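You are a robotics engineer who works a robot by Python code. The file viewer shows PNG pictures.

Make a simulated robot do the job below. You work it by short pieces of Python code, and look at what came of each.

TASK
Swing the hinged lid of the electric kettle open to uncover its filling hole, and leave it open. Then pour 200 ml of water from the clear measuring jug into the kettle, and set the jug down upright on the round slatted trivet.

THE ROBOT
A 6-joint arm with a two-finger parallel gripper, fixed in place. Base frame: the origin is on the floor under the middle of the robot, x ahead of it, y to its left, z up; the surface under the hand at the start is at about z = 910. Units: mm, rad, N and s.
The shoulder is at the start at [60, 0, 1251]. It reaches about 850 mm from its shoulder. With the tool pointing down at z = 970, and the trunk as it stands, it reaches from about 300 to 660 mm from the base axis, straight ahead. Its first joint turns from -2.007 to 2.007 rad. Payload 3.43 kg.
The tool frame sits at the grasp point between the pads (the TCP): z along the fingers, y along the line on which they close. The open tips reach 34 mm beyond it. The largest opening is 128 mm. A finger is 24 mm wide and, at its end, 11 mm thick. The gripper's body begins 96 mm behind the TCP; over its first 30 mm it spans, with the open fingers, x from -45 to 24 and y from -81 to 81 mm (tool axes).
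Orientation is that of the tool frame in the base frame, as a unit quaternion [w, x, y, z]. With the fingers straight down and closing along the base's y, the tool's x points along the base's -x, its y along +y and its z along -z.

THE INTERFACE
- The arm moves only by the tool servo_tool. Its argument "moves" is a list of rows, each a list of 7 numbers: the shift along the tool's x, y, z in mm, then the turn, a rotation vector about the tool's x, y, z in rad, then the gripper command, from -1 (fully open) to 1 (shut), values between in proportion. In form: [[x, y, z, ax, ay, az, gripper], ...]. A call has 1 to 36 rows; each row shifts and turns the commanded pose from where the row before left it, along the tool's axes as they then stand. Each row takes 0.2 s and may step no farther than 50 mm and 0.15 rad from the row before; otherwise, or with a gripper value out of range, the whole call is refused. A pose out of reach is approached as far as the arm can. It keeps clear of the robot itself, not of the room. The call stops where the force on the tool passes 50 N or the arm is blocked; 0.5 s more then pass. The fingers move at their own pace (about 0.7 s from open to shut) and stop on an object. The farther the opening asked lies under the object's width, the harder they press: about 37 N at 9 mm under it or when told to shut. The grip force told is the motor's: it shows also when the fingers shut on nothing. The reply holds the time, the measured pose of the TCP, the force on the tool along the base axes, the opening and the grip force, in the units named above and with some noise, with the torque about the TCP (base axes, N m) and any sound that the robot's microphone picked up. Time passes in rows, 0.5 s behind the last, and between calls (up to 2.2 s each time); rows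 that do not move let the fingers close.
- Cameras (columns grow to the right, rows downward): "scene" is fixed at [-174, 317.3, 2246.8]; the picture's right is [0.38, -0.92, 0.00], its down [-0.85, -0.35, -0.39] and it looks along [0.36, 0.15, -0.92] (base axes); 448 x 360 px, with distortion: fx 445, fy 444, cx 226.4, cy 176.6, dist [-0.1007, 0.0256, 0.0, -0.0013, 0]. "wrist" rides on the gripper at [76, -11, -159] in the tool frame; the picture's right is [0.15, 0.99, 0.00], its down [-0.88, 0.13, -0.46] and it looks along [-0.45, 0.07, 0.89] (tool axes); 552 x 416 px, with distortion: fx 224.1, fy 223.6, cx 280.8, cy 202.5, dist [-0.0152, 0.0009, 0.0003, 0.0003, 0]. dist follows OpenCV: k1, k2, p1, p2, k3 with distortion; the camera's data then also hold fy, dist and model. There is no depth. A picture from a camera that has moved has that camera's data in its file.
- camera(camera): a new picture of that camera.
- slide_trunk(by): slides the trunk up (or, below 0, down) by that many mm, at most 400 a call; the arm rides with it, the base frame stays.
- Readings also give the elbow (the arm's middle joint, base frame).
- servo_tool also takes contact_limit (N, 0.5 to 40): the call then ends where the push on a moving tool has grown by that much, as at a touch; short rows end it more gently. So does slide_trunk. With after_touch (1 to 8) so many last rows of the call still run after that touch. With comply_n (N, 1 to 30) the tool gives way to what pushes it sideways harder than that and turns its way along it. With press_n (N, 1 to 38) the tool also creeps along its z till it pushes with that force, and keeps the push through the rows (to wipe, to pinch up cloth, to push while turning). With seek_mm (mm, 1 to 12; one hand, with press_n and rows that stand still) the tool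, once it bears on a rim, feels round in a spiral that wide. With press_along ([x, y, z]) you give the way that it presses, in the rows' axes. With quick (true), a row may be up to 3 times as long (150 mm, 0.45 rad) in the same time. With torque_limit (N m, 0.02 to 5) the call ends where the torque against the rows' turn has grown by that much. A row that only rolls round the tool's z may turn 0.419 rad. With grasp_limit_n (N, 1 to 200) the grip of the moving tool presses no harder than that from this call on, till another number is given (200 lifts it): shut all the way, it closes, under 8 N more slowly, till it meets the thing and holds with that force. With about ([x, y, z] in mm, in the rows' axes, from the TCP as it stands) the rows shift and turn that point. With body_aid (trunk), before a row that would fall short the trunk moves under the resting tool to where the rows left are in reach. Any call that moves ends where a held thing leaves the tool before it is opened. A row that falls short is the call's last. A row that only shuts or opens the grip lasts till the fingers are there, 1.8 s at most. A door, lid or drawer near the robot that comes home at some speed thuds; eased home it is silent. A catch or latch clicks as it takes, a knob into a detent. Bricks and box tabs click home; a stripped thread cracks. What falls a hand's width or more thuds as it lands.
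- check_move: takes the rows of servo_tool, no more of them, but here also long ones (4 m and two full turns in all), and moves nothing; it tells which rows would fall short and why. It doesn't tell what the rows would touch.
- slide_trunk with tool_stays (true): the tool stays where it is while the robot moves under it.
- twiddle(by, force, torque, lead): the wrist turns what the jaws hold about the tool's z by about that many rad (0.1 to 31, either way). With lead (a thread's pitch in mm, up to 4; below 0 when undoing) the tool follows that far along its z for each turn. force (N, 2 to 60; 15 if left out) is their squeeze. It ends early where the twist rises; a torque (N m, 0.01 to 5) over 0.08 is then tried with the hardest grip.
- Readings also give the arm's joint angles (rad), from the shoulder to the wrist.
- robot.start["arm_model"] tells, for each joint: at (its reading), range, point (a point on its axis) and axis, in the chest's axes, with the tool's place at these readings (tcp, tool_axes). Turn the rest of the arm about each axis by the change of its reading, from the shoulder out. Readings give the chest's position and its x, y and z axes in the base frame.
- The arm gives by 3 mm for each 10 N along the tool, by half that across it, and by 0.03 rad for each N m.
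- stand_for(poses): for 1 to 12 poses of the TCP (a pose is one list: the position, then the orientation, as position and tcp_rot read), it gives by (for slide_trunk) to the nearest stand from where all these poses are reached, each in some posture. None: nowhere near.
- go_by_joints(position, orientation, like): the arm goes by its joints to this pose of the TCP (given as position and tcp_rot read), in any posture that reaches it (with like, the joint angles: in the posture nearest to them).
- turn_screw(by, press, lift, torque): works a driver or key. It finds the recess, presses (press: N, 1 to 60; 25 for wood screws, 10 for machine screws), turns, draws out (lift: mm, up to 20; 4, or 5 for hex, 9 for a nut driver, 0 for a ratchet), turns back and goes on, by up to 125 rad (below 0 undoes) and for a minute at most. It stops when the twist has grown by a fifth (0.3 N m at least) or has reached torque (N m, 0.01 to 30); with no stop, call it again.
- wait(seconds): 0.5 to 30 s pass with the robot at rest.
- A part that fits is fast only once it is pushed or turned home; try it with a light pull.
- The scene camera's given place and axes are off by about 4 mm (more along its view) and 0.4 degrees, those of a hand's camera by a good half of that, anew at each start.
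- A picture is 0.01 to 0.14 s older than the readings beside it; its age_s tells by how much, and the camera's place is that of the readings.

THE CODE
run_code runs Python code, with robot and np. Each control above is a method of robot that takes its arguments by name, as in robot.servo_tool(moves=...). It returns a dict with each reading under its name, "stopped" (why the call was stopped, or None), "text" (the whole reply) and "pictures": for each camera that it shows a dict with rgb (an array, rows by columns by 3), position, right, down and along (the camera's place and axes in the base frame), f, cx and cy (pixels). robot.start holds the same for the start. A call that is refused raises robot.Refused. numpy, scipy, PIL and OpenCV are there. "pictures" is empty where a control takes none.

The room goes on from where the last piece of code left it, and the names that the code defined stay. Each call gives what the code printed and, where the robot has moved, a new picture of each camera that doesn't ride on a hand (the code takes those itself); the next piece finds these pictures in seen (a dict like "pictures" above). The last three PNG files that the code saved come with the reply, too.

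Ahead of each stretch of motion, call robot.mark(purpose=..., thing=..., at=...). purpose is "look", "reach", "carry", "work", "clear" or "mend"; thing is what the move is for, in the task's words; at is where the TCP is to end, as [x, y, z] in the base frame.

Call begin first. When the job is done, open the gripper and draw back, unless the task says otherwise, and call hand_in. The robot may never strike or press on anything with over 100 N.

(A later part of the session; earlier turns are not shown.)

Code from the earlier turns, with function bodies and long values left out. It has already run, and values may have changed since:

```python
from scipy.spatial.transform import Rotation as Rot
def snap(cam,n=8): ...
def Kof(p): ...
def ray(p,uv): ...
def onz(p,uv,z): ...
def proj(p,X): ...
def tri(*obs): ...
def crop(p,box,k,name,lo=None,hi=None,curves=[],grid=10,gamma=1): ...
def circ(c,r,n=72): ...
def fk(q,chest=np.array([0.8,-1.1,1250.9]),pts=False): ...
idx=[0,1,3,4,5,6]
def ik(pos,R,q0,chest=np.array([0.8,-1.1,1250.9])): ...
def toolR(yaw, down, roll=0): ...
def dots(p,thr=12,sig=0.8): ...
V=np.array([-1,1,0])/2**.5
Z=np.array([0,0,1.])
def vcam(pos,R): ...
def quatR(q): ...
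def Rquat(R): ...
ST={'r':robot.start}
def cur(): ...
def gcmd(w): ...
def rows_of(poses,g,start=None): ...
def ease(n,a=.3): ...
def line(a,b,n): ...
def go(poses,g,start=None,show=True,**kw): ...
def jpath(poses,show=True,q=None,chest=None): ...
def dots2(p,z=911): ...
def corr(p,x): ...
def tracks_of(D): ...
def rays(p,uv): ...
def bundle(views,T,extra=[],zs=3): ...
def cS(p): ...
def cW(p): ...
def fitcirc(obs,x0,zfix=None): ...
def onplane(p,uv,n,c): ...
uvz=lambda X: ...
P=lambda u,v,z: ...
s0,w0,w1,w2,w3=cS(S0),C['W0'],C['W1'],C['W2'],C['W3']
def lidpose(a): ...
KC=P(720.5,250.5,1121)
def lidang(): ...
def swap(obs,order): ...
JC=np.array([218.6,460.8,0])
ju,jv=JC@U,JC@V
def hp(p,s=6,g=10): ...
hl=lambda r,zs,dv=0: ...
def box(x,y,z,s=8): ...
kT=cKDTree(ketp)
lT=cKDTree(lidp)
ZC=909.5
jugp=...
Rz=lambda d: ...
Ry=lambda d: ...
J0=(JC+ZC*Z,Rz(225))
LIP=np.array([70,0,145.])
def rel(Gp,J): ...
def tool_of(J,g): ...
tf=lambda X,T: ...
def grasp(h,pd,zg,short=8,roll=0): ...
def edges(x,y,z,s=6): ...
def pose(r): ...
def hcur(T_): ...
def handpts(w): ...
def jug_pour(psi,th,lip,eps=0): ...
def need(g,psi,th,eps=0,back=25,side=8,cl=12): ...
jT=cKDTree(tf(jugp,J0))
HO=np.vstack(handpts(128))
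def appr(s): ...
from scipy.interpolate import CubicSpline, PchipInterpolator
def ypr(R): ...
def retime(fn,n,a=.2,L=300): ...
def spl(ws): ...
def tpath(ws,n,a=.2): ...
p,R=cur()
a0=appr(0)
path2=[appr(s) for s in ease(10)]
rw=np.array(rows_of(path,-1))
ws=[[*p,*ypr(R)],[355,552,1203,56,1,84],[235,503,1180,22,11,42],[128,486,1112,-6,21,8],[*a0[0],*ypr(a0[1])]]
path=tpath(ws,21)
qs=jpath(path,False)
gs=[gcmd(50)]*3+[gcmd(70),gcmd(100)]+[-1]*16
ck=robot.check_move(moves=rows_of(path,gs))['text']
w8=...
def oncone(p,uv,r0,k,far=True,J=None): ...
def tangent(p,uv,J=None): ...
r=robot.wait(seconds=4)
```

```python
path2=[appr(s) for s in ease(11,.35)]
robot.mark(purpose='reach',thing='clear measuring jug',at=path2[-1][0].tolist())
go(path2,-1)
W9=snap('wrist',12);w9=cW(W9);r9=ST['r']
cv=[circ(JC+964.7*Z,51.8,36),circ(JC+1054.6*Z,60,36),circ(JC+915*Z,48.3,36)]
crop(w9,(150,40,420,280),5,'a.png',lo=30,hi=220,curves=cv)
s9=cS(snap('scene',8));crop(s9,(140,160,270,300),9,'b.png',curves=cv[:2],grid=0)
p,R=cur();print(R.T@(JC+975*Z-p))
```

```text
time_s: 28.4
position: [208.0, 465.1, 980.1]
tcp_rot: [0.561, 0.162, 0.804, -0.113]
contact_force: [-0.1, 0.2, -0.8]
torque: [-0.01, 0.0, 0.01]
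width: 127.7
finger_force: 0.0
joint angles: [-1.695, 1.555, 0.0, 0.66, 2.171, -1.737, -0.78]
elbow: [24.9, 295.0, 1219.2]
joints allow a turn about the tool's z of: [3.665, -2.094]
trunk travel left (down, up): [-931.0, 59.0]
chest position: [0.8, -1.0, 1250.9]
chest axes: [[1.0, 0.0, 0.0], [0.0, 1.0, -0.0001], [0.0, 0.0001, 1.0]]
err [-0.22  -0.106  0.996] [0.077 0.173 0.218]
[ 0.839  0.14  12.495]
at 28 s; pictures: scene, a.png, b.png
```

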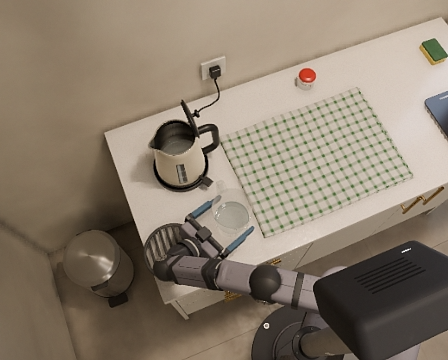

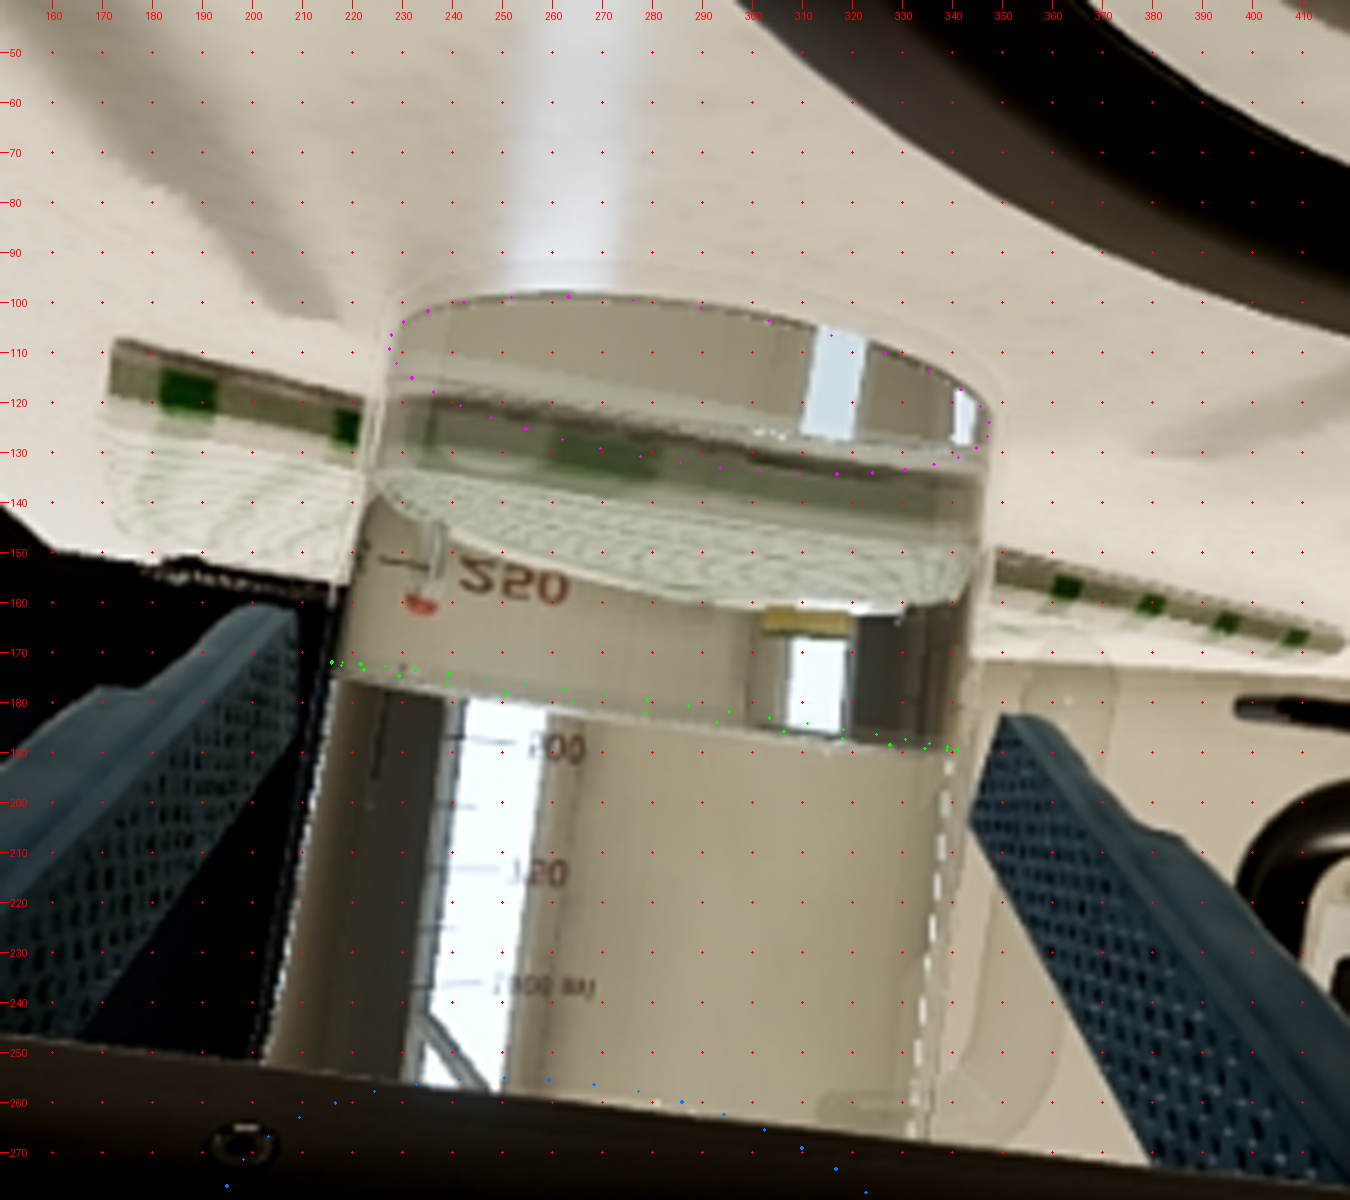

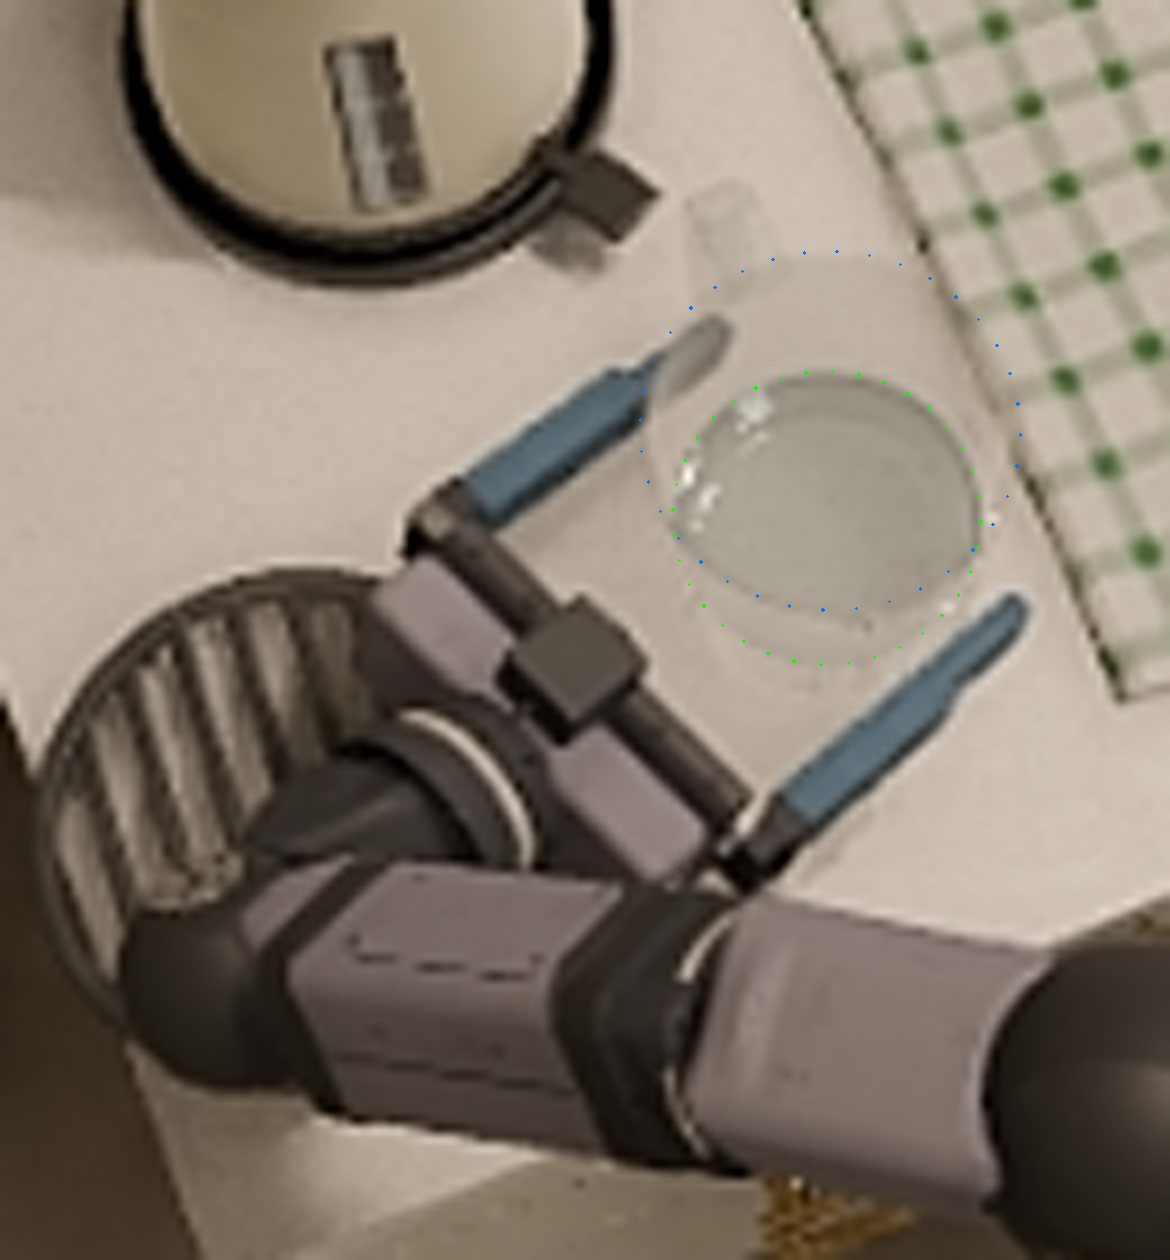

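```python
robot.mark(purpose='reach',thing='clear measuring jug',at=cur()[0].tolist())
r=robot.servo_tool(moves=[[0]*6+[gcmd(114)],[0]*6+[gcmd(106)],[0]*6+[1]]);ST['r']=r;print(r['text'])
W10=snap('wrist',12);w10=cW(W10);r10=r
GJ=cur();g=rel(GJ,J0)
crop(w10,(150,40,420,280),5,'a.png',lo=30,hi=220,curves=cv)
for n,uv in [('500',(245,187.2)),('750',(243,213)),('1000',(241,236.3))]: print(n,oncone(w9,uv,50,.069))
print('level',oncone(w9,(280,183.6),48,.069,False),oncone(w9,(280,181.5),48,.069),'bottom',oncone(w9,(270,97.8),48,.069,False),oncone(w9,(270,91.5),49,.069,False))
for uv in [(202,252),(215.5,170),(222.5,120),(343.5,171),(335.5,250),(348.5,122),(225.5,118),(346.5,135),(219.5,160),(340.7,185)]: print(uv,tangent(w9,uv))
```

```text
time_s: 29.5
position: [207.9, 465.4, 980.1]
tcp_rot: [0.559, 0.165, 0.804, -0.115]
contact_force: [-0.5, 0.0, 0.5]
mean force: [-0.28, -0.01, 0.58]
torque: [-0.03, 0.0, 0.05]
width: 114.5
finger_force: 35.5
joint angles: [-1.693, 1.569, 0.0, 0.632, 2.173, -1.749, -0.789]
elbow: [23.4, 294.5, 1214.8]
joints allow a turn about the tool's z of: [3.665, -2.094]
trunk travel left (down, up): [-931.0, 59.0]
chest position: [0.7, -1.2, 1250.9]
chest axes: [[1.0, 0.0, 0.0001], [0.0, 1.0, 0.0001], [-0.0001, -0.0001, 1.0]]
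500 [76.672 67.846]
750 [79.164 95.763]
1000 [ 81.087 122.252]
level [-66.127  56.007] [116.554  57.15 ] bottom [-50.191   4.736] [-49.895   1.281]
(202, 252) [ 55.795 120.334]
(215.5, 170) [52.008 53.679]
(222.5, 120) [50.831 15.18 ]
(343.5, 171) [51.13  40.536]
(335.5, 250) [ 55.419 103.997]
(348.5, 122) [48.7    2.815]
(225.5, 118) [48.793 13.161]
(346.5, 135) [48.829 12.73 ]
(219.5, 160) [49.826 45.544]
(340.7, 185) [50.815 51.684]
at 30 s; pictures: scene, a.png
```

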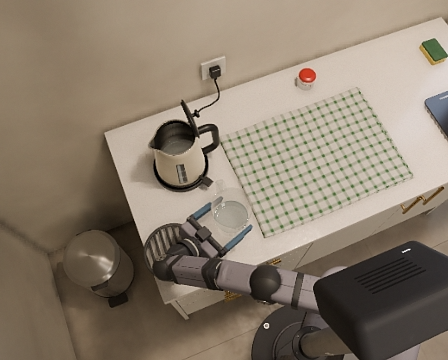

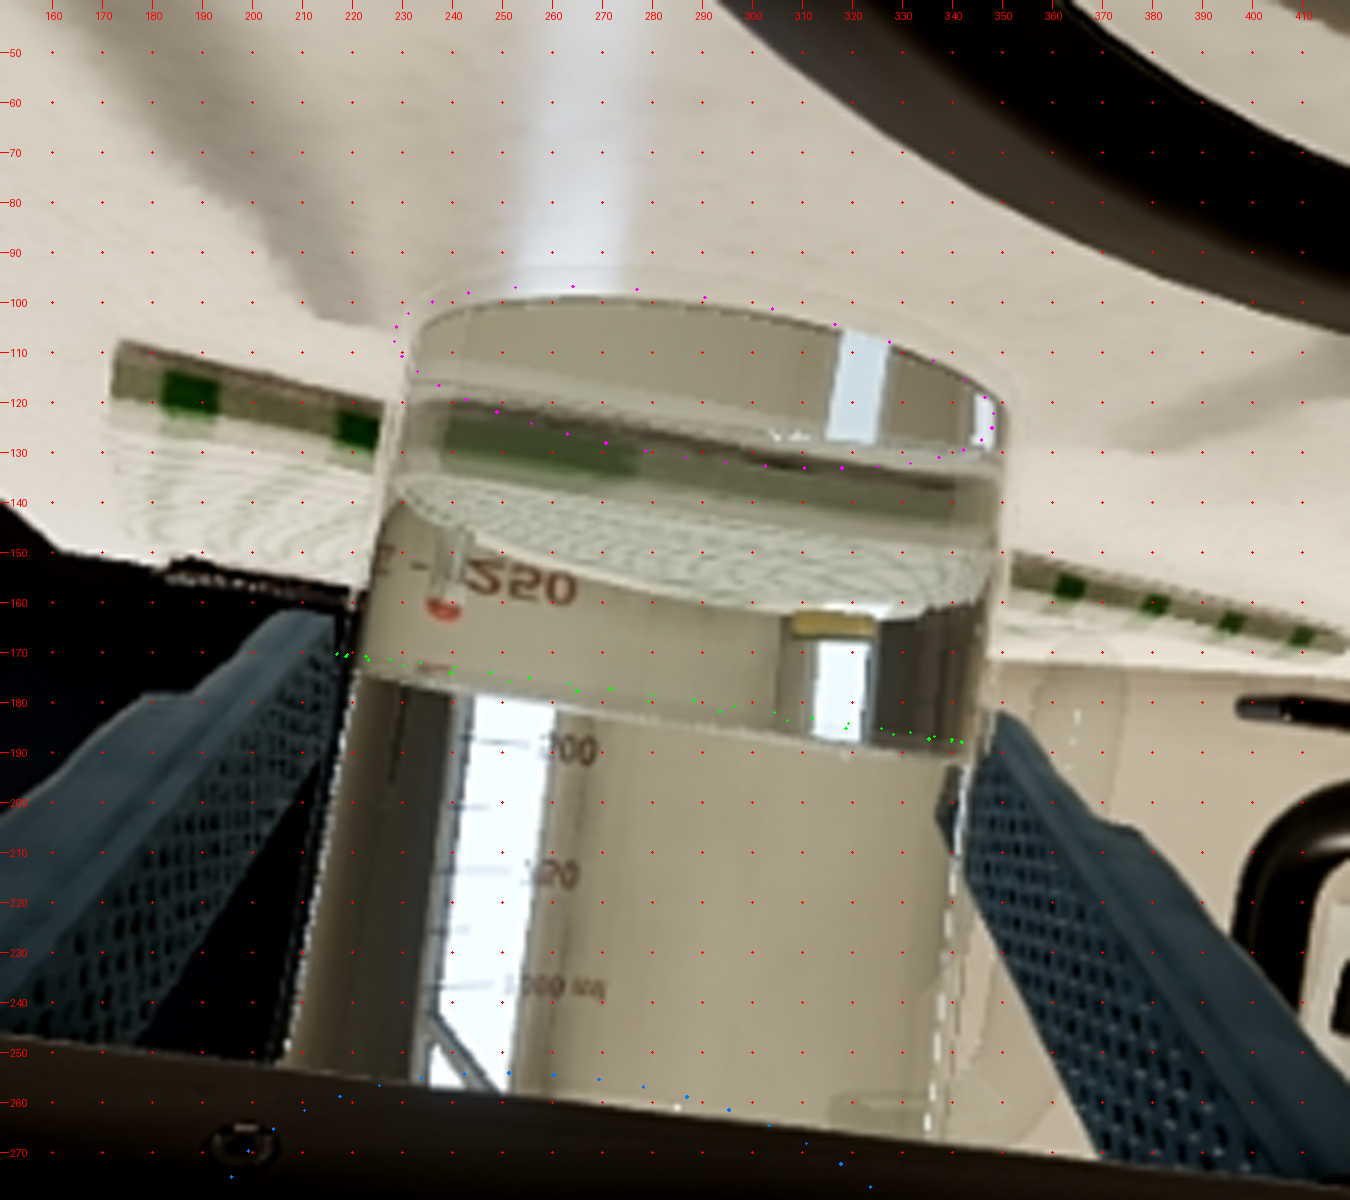

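```python
J1=(J0[0]+2.8*GJ[1][:,1]+0.8*Z,Rz(224.5));g=rel(GJ,J1)
def jpose(w): return np.array(w[:3]),Rz(w[3])
def jugpath(ws,n,a=.3):
    f=spl(ws);return retime(lambda t:tool_of(jpose(f(t)),g),n,a,L=200)
ws=[[*J1[0],224.5],[*(J1[0]+[-1,1,30]),226],[205,475,1000,245]]
path=jugpath(ws,10,.4);_=jpath(path)
robot.mark(purpose='carry',thing='clear measuring jug',at=path[-1][0].tolist())
go(path,1)
r=robot.wait(seconds=4);ST['r']=r;print(r['mean force'],r['width'],r['torque'])
W11=snap('wrist',12);w11=cW(W11);r11=r
def jugnow(T_=None):
    p,R=T_ or cur();RJ=R@g[1].T;return p-RJ@g[0],RJ
def jcur(J,h=55.5): return [tf(circ([0,0,h],51,36),J),tf(circ([0,0,145],60,36),J),tf(circ([0,0,4.5],48,36),J)]
crop(w11,(150,40,420,280),5,'a.png',lo=30,hi=220,curves=jcur(jugnow()))
s11=cS(snap('scene',16));crop(s11,(170,160,270,260),12,'b.png',lo=60,hi=220,curves=jcur(jugnow())[:2]+[tf(np.array([LIP,[-95,0,130]]),jugnow())],grid=0)
```

```text
[208. 465. 981.] [-1.69  1.57  0.63  2.17 -1.75 -0.8 ] 0.0 wr [  -8.  558. 1069.] el [  24.  294. 1217.]
[208. 465. 988.] [-1.69  1.54  0.66  2.17 -1.75 -0.79] 0.0 wr [  -9.  558. 1075.] el [  24.  294. 1226.]
[ 207.  466. 1002.] [-1.7   1.47  0.75  2.17 -1.73 -0.78] 0.0 wr [ -10.  555. 1089.] el [  23.  295. 1245.]
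[ 206.  467. 1020.] [-1.71  1.38  0.87  2.16 -1.7  -0.76] 0.0 wr [ -14.  549. 1108.] el [  20.  294. 1272.]
[ 204.  468. 1037.] [-1.72  1.29  1.01  2.13 -1.64 -0.74] 0.0 wr [ -21.  537. 1124.] el [  16.  290. 1300.]
[ 200.  469. 1050.] [-1.74  1.2   1.14  2.09 -1.58 -0.72] 0.0 wr [ -29.  521. 1138.] el [  12.  284. 1325.]
[ 197.  471. 1061.] [-1.76  1.13  1.27  2.05 -1.52 -0.7 ] 0.0 wr [ -36.  504. 1148.] el [   8.  277. 1347.]
[ 195.  472. 1067.] [-1.77  1.08  1.35  2.01 -1.48 -0.68] 0.0 wr [ -40.  491. 1154.] el [   5.  271. 1361.]
[ 193.  473. 1069.] [-1.78  1.06  1.39  1.99 -1.46 -0.67] 0.0 wr [ -42.  485. 1157.] el [   4.  269. 1367.]
[ 193.  473. 1070.] [-1.78  1.05  1.4   1.99 -1.45 -0.67] 0.0 wr [ -42.  484. 1157.] el [   4.  268. 1368.]
time_s: 31.8
position: [192.3, 473.1, 1068.2]
tcp_rot: [0.574, 0.017, 0.819, -0.013]
contact_force: [0.7, 0.0, -5.7]
torque: [-0.01, 0.08, -0.01]
width: 114.5
finger_force: 36.3
joint angles: [-1.78, 1.056, 0.0, 1.403, 1.983, -1.456, -0.663]
elbow: [0.8, 267.9, 1366.5]
joints allow a turn about the tool's z of: [3.665, -2.269]
trunk travel left (down, up): [-931.0, 59.0]
chest position: [1.1, -0.6, 1250.9]
chest axes: [[1.0, 0.0, -0.0002], [0.0, 1.0, -0.0005], [0.0002, 0.0005, 1.0]]
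err [-0.934  0.335 -1.601] [-0.095 -0.423  0.264]
[-0.12, -0.05, -5.47] 114.5 [-0.04, 0.02, 0.0]
at 36 s; pictures: scene, a.png, b.png
```

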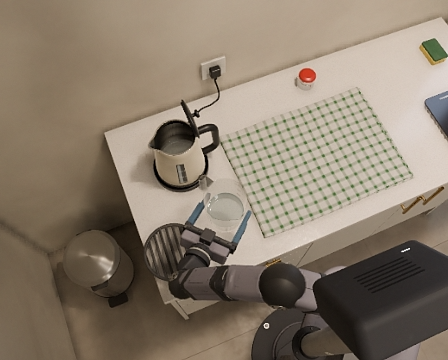

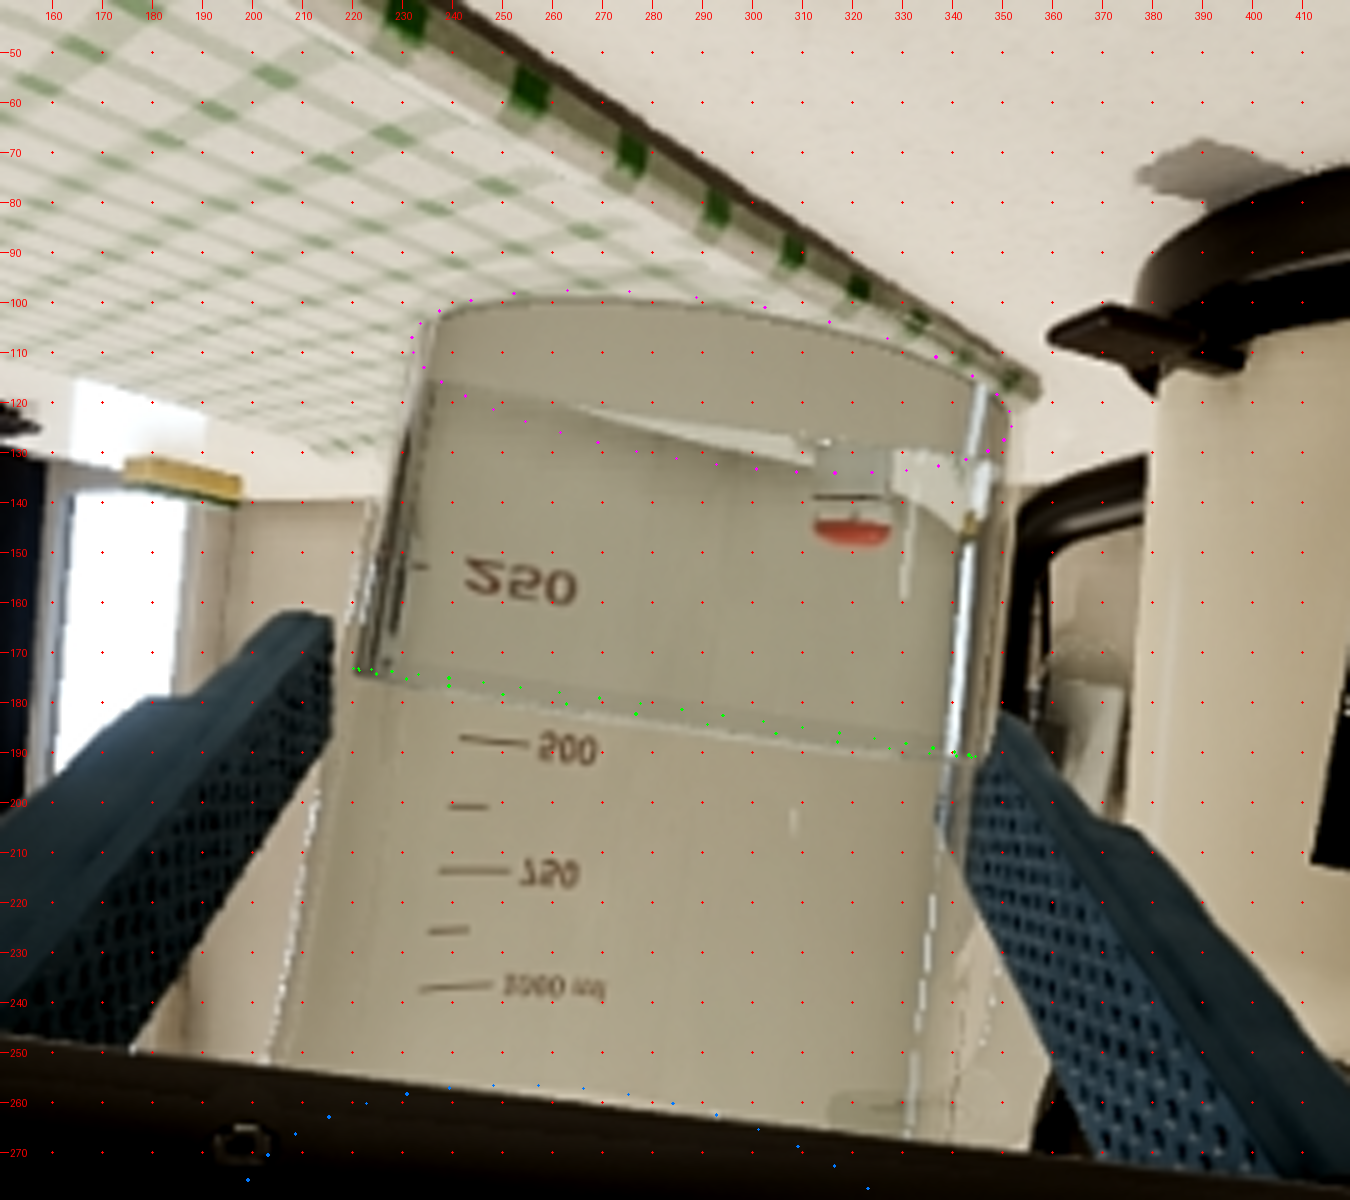

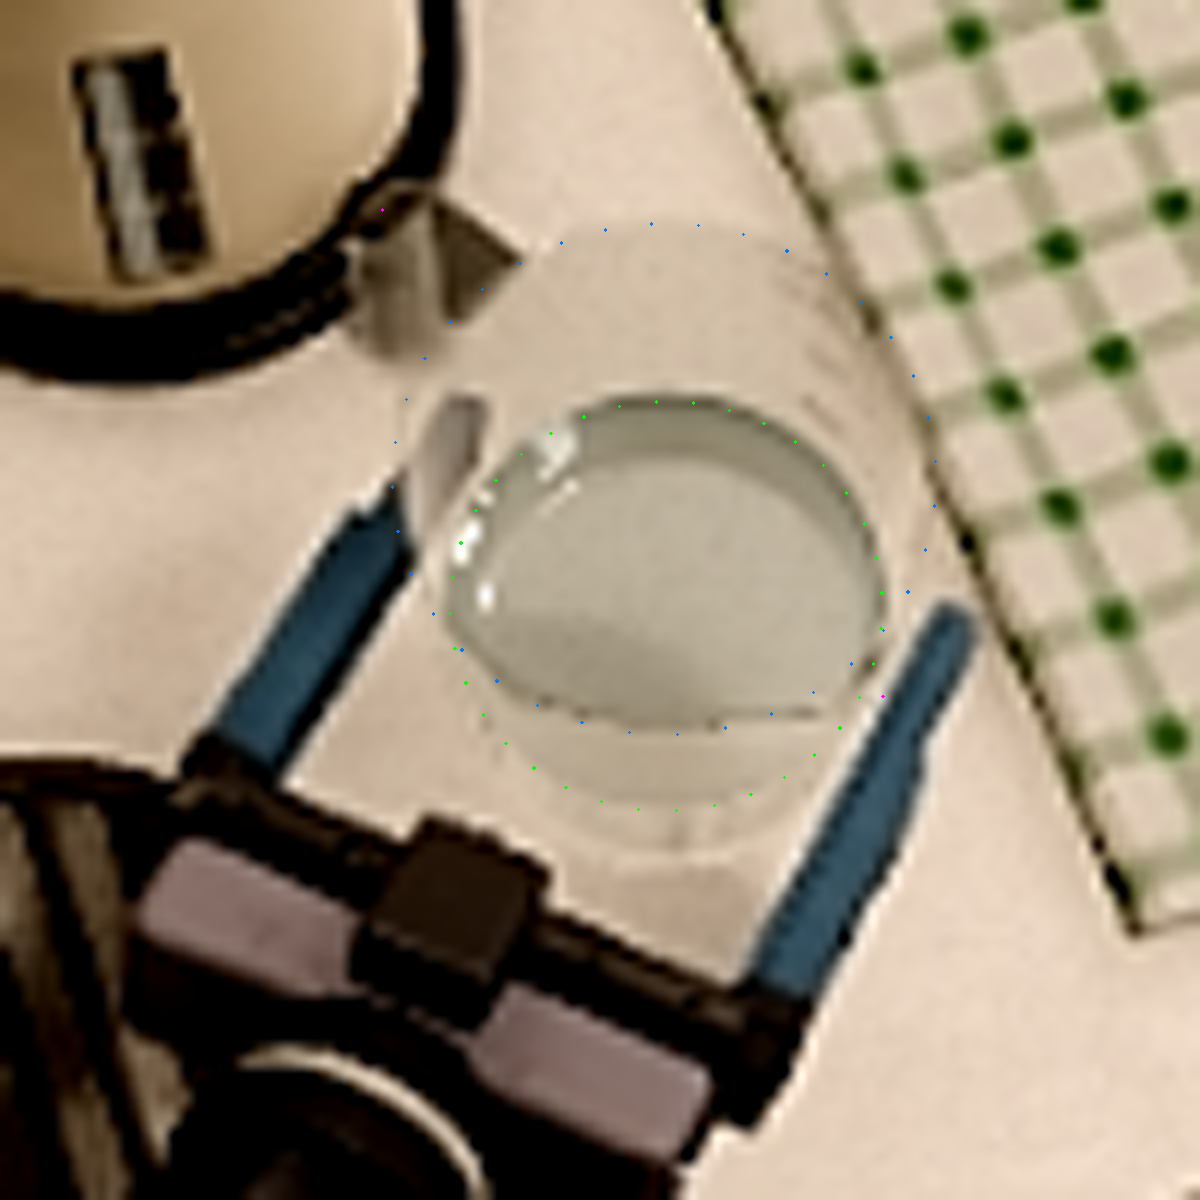

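```python
zz=np.linspace(4.7,145,281);rr=48.0+.0635*zz
def vol(n,c):
    # water under the plane n.X = c, jug frame
    s=np.hypot(n[0],n[1])+1e-9;x=np.clip((n[2]*zz-c)/s/rr,-1,1)
    return np.trapezoid(rr**2*(np.arccos(x)-x*np.sqrt(1-x*x)),zz)/1000
print([round(vol(Z,h)) for h in (56.5,67.8,95.8,122.3,145)])
EPS=6
def keep(th,rl,eps=EPS): n=(Ry(th)@Rz(-eps))[2];return vol(n,n@[rl,0,145])
for th in range(48,78,2): print(th,[round(keep(th,rl)) for rl in (57.3,62,67,72)])
print('spout',J0[1].T@(onz(w1,(311,105),1054.6)-J0[0]),J0[1].T@(onplane(w8,(217.5,218),V,jv)-J0[0]),J0[1].T@(onplane(w8,(227,195),V,jv)-J0[0]))
H=np.vstack(handpts(115));PSI=-22
fb=PchipInterpolator([0,25,40,48,56,75],[88,62,38,28,25,24]);fz=PchipInterpolator([0,25,40,48,56,64,75],[92,84,73,66,58,52,46])
def pourJ(th): return jug_pour(PSI,th,KC-float(fb(th))*Rz(PSI)[:,0]-8*Rz(PSI)[:,1]+Z*float(fz(th)),EPS)
def clear(J):
    T_=tool_of(J,g);X=tf(H,T_);Y=tf(jugp,J)
    return [int(t.query(x)[0].min()) for x in (X,Y) for t in (kT,lT)]
q=np.array([-1.3,.8,0,1.4,-.5,-.6,.5])
for th in [0,10,20,30,40,45,50,55,60,65,70,75]:
    J=pourJ(th);T_=tool_of(J,g);q,e=ik(*T_,q);print(th,J[0].round(),T_[0].round(),clear(J),q[idx].round(2),round(e,1))
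```

```text
[407, 500, 749, 1001, 1228]
48 [642, 596, 547, 499]
50 [604, 555, 503, 452]
52 [563, 511, 456, 404]
54 [519, 464, 409, 357]
56 [473, 418, 363, 311]
58 [428, 373, 318, 268]
60 [384, 330, 276, 227]
62 [342, 288, 236, 190]
64 [301, 248, 198, 154]
66 [262, 211, 163, 122]
68 [224, 175, 131, 93]
70 [189, 143, 101, 68]
72 [156, 112, 74, 45]
74 [125, 84, 51, 27]
76 [97, 60, 31, 13]
spout [ 69.799   1.11  145.1  ] [ 69.403  -0.    147.484] [ 61.938  -0.    121.248]
0 [ 186.  745. 1068.] [ 188.  733. 1138.] [15, 76, 34, 121] [-1.37  0.94  1.35 -0.27 -0.38  0.21] 0.0
10 [ 172.  751. 1080.] [ 184.  734. 1148.] [19, 73, 41, 114] [-1.35  0.94  1.37 -0.4  -0.46  0.48] 0.0
20 [ 162.  755. 1095.] [ 186.  734. 1158.] [20, 68, 43, 104] [-1.32  0.94  1.38 -0.48 -0.55  0.7 ] 0.0
30 [ 158.  756. 1111.] [ 192.  731. 1169.] [18, 60, 43, 92] [-1.29  0.95  1.38 -0.53 -0.65  0.89] 0.0
40 [ 161.  755. 1128.] [ 203.  727. 1177.] [13, 51, 39, 78] [-1.25  0.97  1.39 -0.56 -0.76  1.05] 0.0
45 [ 163.  754. 1136.] [ 209.  725. 1182.] [11, 48, 38, 71] [-1.24  0.98  1.39 -0.56 -0.81  1.13] 0.0
50 [ 163.  754. 1145.] [ 212.  723. 1185.] [11, 49, 38, 69] [-1.23  0.99  1.39 -0.55 -0.86  1.2 ] 0.0
55 [ 162.  755. 1154.] [ 214.  723. 1189.] [10, 50, 40, 66] [-1.23  1.    1.38 -0.53 -0.9   1.26] 0.0
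60 [ 161.  755. 1164.] [ 215.  722. 1193.] [12, 51, 41, 64] [-1.22  1.02  1.38 -0.51 -0.95  1.33] 0.0
65 [ 160.  755. 1174.] [ 218.  721. 1198.] [13, 51, 43, 62] [-1.22  1.03  1.37 -0.49 -0.99  1.39] 0.0
70 [ 161.  755. 1185.] [ 220.  720. 1204.] [14, 49, 45, 60] [-1.22  1.04  1.37 -0.47 -1.02  1.45] 0.0
75 [ 163.  754. 1197.] [ 223.  719. 1209.] [15, 48, 47, 57] [-1.22  1.04  1.37 -0.44 -1.06  1.52] 0.0
at 36 s; pictures: none, as the robot has not moved
```

```python
fb=PchipInterpolator([0,25,40,48,56,75],[92,66,41,30,25,24]);fz=PchipInterpolator([0,25,40,48,56,64,75],[96,89,78,70,62,56,50])
def jp5(w): return np.array(w[:3]),Rz(w[3]+EPS)@Ry(w[4])@Rz(-EPS)
def jugpath5(ws,n,a=.3):
    f=spl(ws);return retime(lambda t:tool_of(jp5(f(t)),g),n,a,L=200)
YW=360+PSI-EPS
ws=[[205,475,1000,245,0],[160,590,1052,288,0],[150,700,1082,322,8],[*pourJ(28)[0]-[0,6,0],YW-.5,28],[*pourJ(40)[0],YW,40]]
path=jugpath5(ws,26,.22);qs=jpath(path,False)
for T_,q in zip(path,qs): print(T_[0].round(),clear(jugnow(T_)),q[idx].round(2))
st=ST['cmd'];ck=robot.check_move(moves=rows_of(path,1,st))['text'];print(ck)
if 'every row' in ck and min(min(clear(jugnow(T_))) for T_ in path)>14:
    robot.mark(purpose='carry',thing='clear measuring jug',at=path[-1][0].tolist())
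    go(path,1,start=st)
    def level(J,V_):
        n=J[1][2];from scipy.optimize import brentq
        return brentq(lambda c:vol(n,c)-V_,-80,160)
    def wline(J,V_):
        n=J[1][2];c=level(J,V_);t=np.linspace(0,2*np.pi,90);k=n[0]*np.cos(t)+n[1]*np.sin(t)
        z=(c-48*k)/(n[2]+.0635*k);r=48+.0635*z;X=np.stack([r*np.cos(t),r*np.sin(t),z],1);return tf(X[(z>4.7)&(z<145)],J)
    def look(Vs=[405],n=6):
        global wl,sl
        J=jugnow();wl=cW(snap('wrist',n));sl=cS(snap('scene',n))
        print('tilt',np.degrees(np.arccos(J[1][2,2])),'lip',tf(LIP,J)-KC)
        crop(wl,(0,20,440,290),3,'a.png',curves=[wline(J,v) for v in Vs]+[tf(circ([0,0,4.7],48,36),J),circ(KC,63)],grid=20)
        crop(sl,(105,100,215,210),11,'b.png',gamma=.8,curves=[wline(J,Vs[0]),tf(np.vstack([circ([0,0,145],60,24),LIP]),J),circ(KC,63,36)],grid=0)
    look()
```

```text
[ 193.  473. 1070.] [108, 151, 74, 92] [-1.78  1.05  1.4   1.99 -1.45 -0.67]
[ 192.  475. 1071.] [107, 151, 73, 92] [-1.78  1.04  1.41  1.98 -1.44 -0.67]
[ 189.  480. 1074.] [106, 151, 70, 94] [-1.79  1.03  1.43  1.96 -1.42 -0.67]
[ 184.  488. 1079.] [104, 152, 69, 99] [-1.8   1.    1.47  1.91 -1.39 -0.68]
[ 178.  500. 1086.] [104, 156, 69, 109] [-1.82  0.96  1.52  1.86 -1.34 -0.68]
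[ 172.  513. 1093.] [106, 161, 73, 110] [-1.82  0.93  1.57  1.79 -1.29 -0.68]
[ 166.  526. 1099.] [111, 167, 81, 109] [-1.83  0.89  1.61  1.71 -1.23 -0.68]
[ 161.  540. 1106.] [116, 164, 91, 107] [-1.82  0.86  1.66  1.63 -1.17 -0.67]
[ 157.  554. 1112.] [120, 151, 86, 107] [-1.81  0.83  1.69  1.54 -1.11 -0.67]
[ 154.  569. 1118.] [119, 138, 81, 107] [-1.79  0.8   1.72  1.45 -1.05 -0.66]
[ 153.  584. 1123.] [103, 125, 76, 108] [-1.76  0.78  1.75  1.34 -0.98 -0.64]
[ 151.  599. 1128.] [87, 116, 71, 109] [-1.73  0.76  1.77  1.22 -0.91 -0.61]
[ 151.  615. 1132.] [72, 110, 68, 110] [-1.69  0.74  1.78  1.07 -0.84 -0.55]
[ 151.  630. 1135.] [58, 107, 65, 112] [-1.65  0.74  1.79  0.9  -0.77 -0.47]
[ 152.  645. 1139.] [48, 110, 63, 113] [-1.59  0.74  1.77  0.72 -0.7  -0.36]
[ 154.  661. 1143.] [42, 109, 61, 113] [-1.54  0.75  1.74  0.51 -0.64 -0.23]
[ 157.  678. 1148.] [39, 108, 60, 110] [-1.49  0.77  1.69  0.3  -0.59 -0.07]
[ 161.  694. 1155.] [40, 102, 59, 107] [-1.44  0.8   1.63  0.08 -0.55  0.13]
[ 168.  708. 1160.] [34, 92, 58, 103] [-1.39  0.83  1.56 -0.14 -0.55  0.36]
[ 176.  719. 1165.] [31, 81, 55, 99] [-1.35  0.87  1.49 -0.33 -0.58  0.59]
[ 184.  726. 1170.] [26, 70, 51, 95] [-1.32  0.91  1.44 -0.46 -0.62  0.78]
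[ 191.  728. 1175.] [22, 61, 47, 89] [-1.29  0.93  1.41 -0.52 -0.67  0.91]
[ 196.  729. 1179.] [20, 56, 45, 84] [-1.27  0.94  1.4  -0.54 -0.71  0.99]
[ 199.  728. 1181.] [19, 54, 44, 81] [-1.26  0.95  1.39 -0.55 -0.74  1.03]
[ 200.  728. 1182.] [18, 53, 44, 80] [-1.26  0.95  1.39 -0.55 -0.75  1.05]
[ 200.  728. 1182.] [18, 53, 44, 80] [-1.26  0.95  1.39 -0.55 -0.75  1.05]
every row is in reach
time_s: 41.8
position: [196.4, 729.3, 1180.9]
tcp_rot: [0.277, -0.347, 0.656, 0.61]
contact_force: [0.4, -0.4, -6.3]
torque: [-0.07, -0.04, -0.01]
width: 114.5
finger_force: 35.5
joint angles: [-1.262, 0.953, 0.0, 1.395, -0.555, -0.75, 1.047]
elbow: [142.9, 249.2, 1393.4]
joints allow a turn about the tool's z of: [1.92, -4.014]
trunk travel left (down, up): [-931.0, 59.0]
chest position: [0.6, 1.7, 1250.9]
chest axes: [[1.0, 0.0, -0.0002], [0.0, 1.0, -0.0006], [0.0002, 0.0006, 1.0]]
err [-3.734  1.235 -1.422] [-0.204 -0.598  0.228]
tilt 39.36887495680382 lip [-44.792   9.6    77.648]
at 42 s; pictures: scene, a.png, b.png
```

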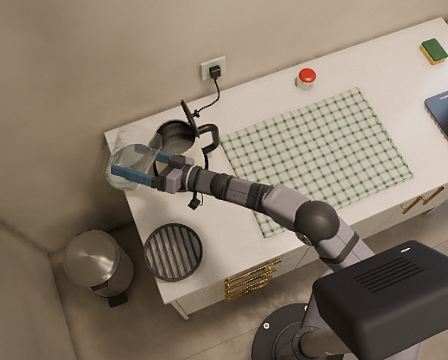

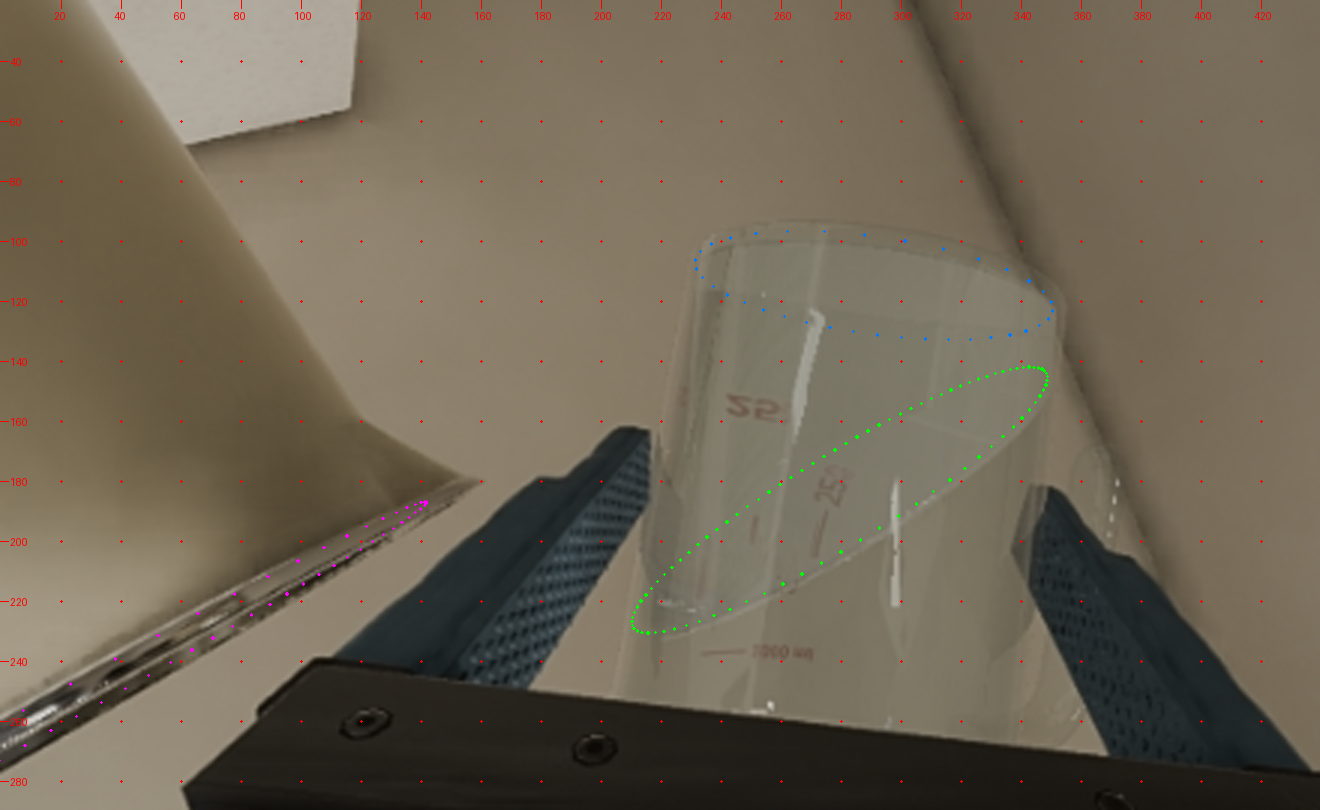

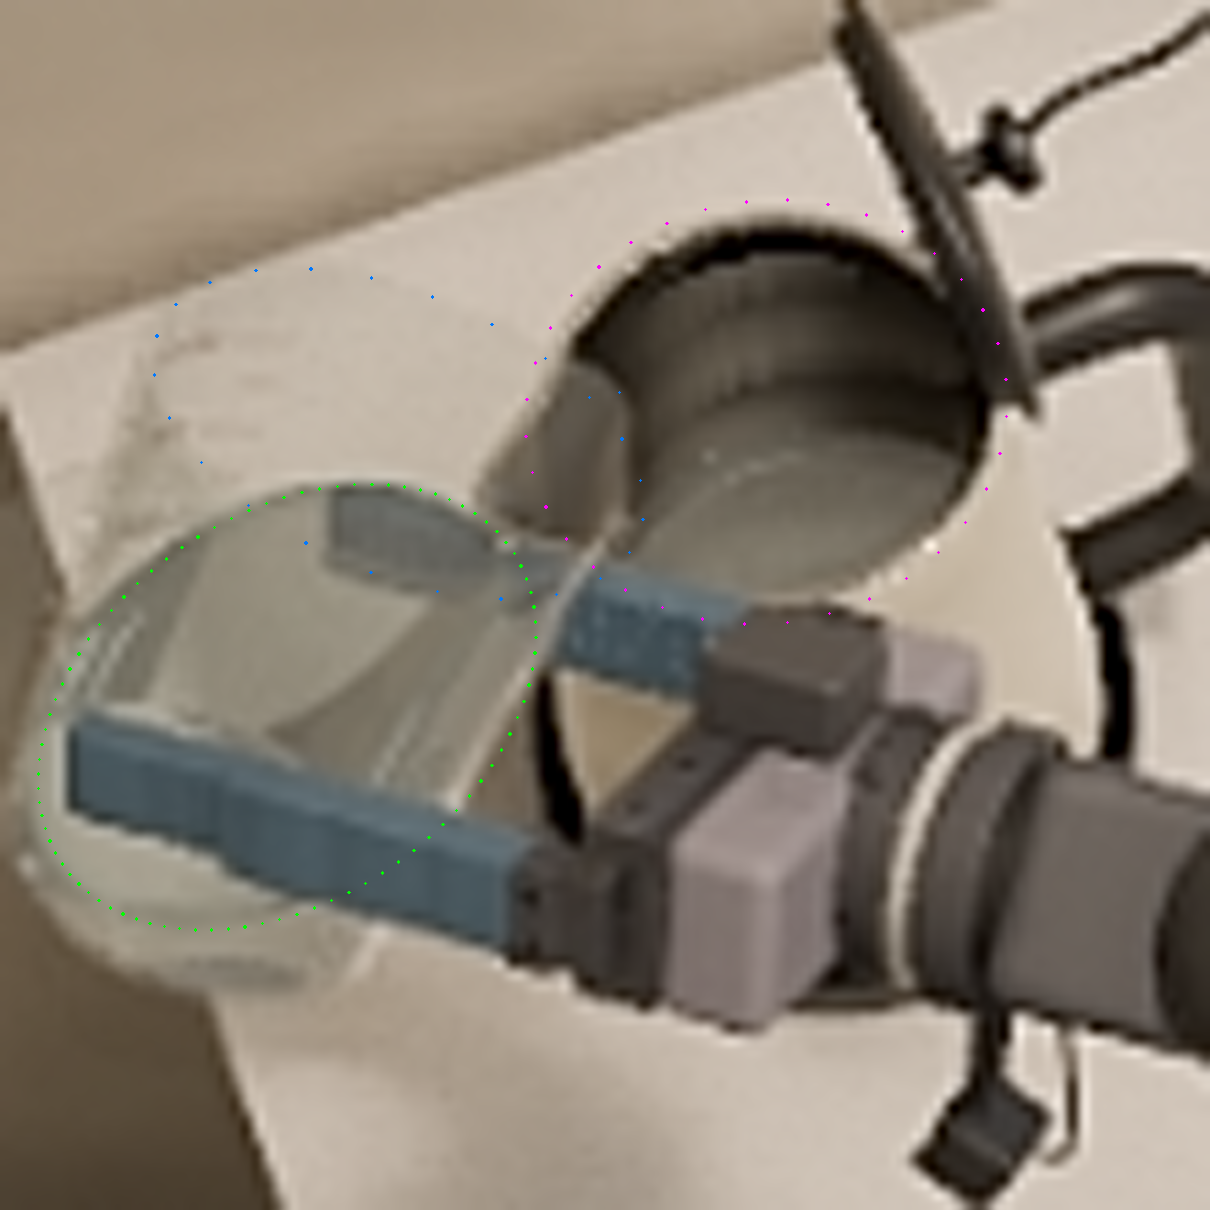

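```python
w12,J12=wl,jugnow()
r=robot.wait(seconds=4);ST['r']=r;print('base',r['mean force']);Fb=(r['mean force'][2]-5.47)/2
ths=[40.6,42,44,46,48,50,51.5,52.8,54,55,56,57,58,59,59.7,60]
path=[tool_of(pourJ(t),g) for t in ths]
robot.mark(purpose='work',thing='pour water from the clear measuring jug into the kettle',at=path[-1][0].tolist())
go(path,1,contact_limit=6)
look([300],4)
r=robot.wait(seconds=1);ST['r']=r;print(r['time_s'],r['mean force'],'out',(r['mean force'][2]-Fb)/9.81e-3)
```

```text
base [-0.02, 0.13, -5.5]
time_s: 49.4
position: [216.4, 721.1, 1197.3]
tcp_rot: [0.187, -0.217, 0.653, 0.701]
contact_force: [-0.3, 0.6, -4.9]
torque: [-0.05, -0.01, -0.02]
width: 114.5
finger_force: 36.1
joint angles: [-1.22, 1.0, 0.0, 1.393, -0.515, -0.949, 1.332]
elbow: [150.5, 250.9, 1383.7]
joints allow a turn about the tool's z of: [1.571, -4.363]
trunk travel left (down, up): [-931.0, 59.0]
chest position: [0.6, 1.7, 1250.9]
chest axes: [[1.0, 0.0, -0.0002], [0.0, 1.0, -0.0006], [0.0002, 0.0006, 1.0]]
err [ 0.931 -0.769 -0.022] [-0.056  0.349 -0.226]
tilt 60.3023503691524 lip [-25.128   0.657  58.237]
52.4 [-0.13, 0.01, -4.66] out 84.09785932721707
at 53 s; pictures: scene, a.png, b.png
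```

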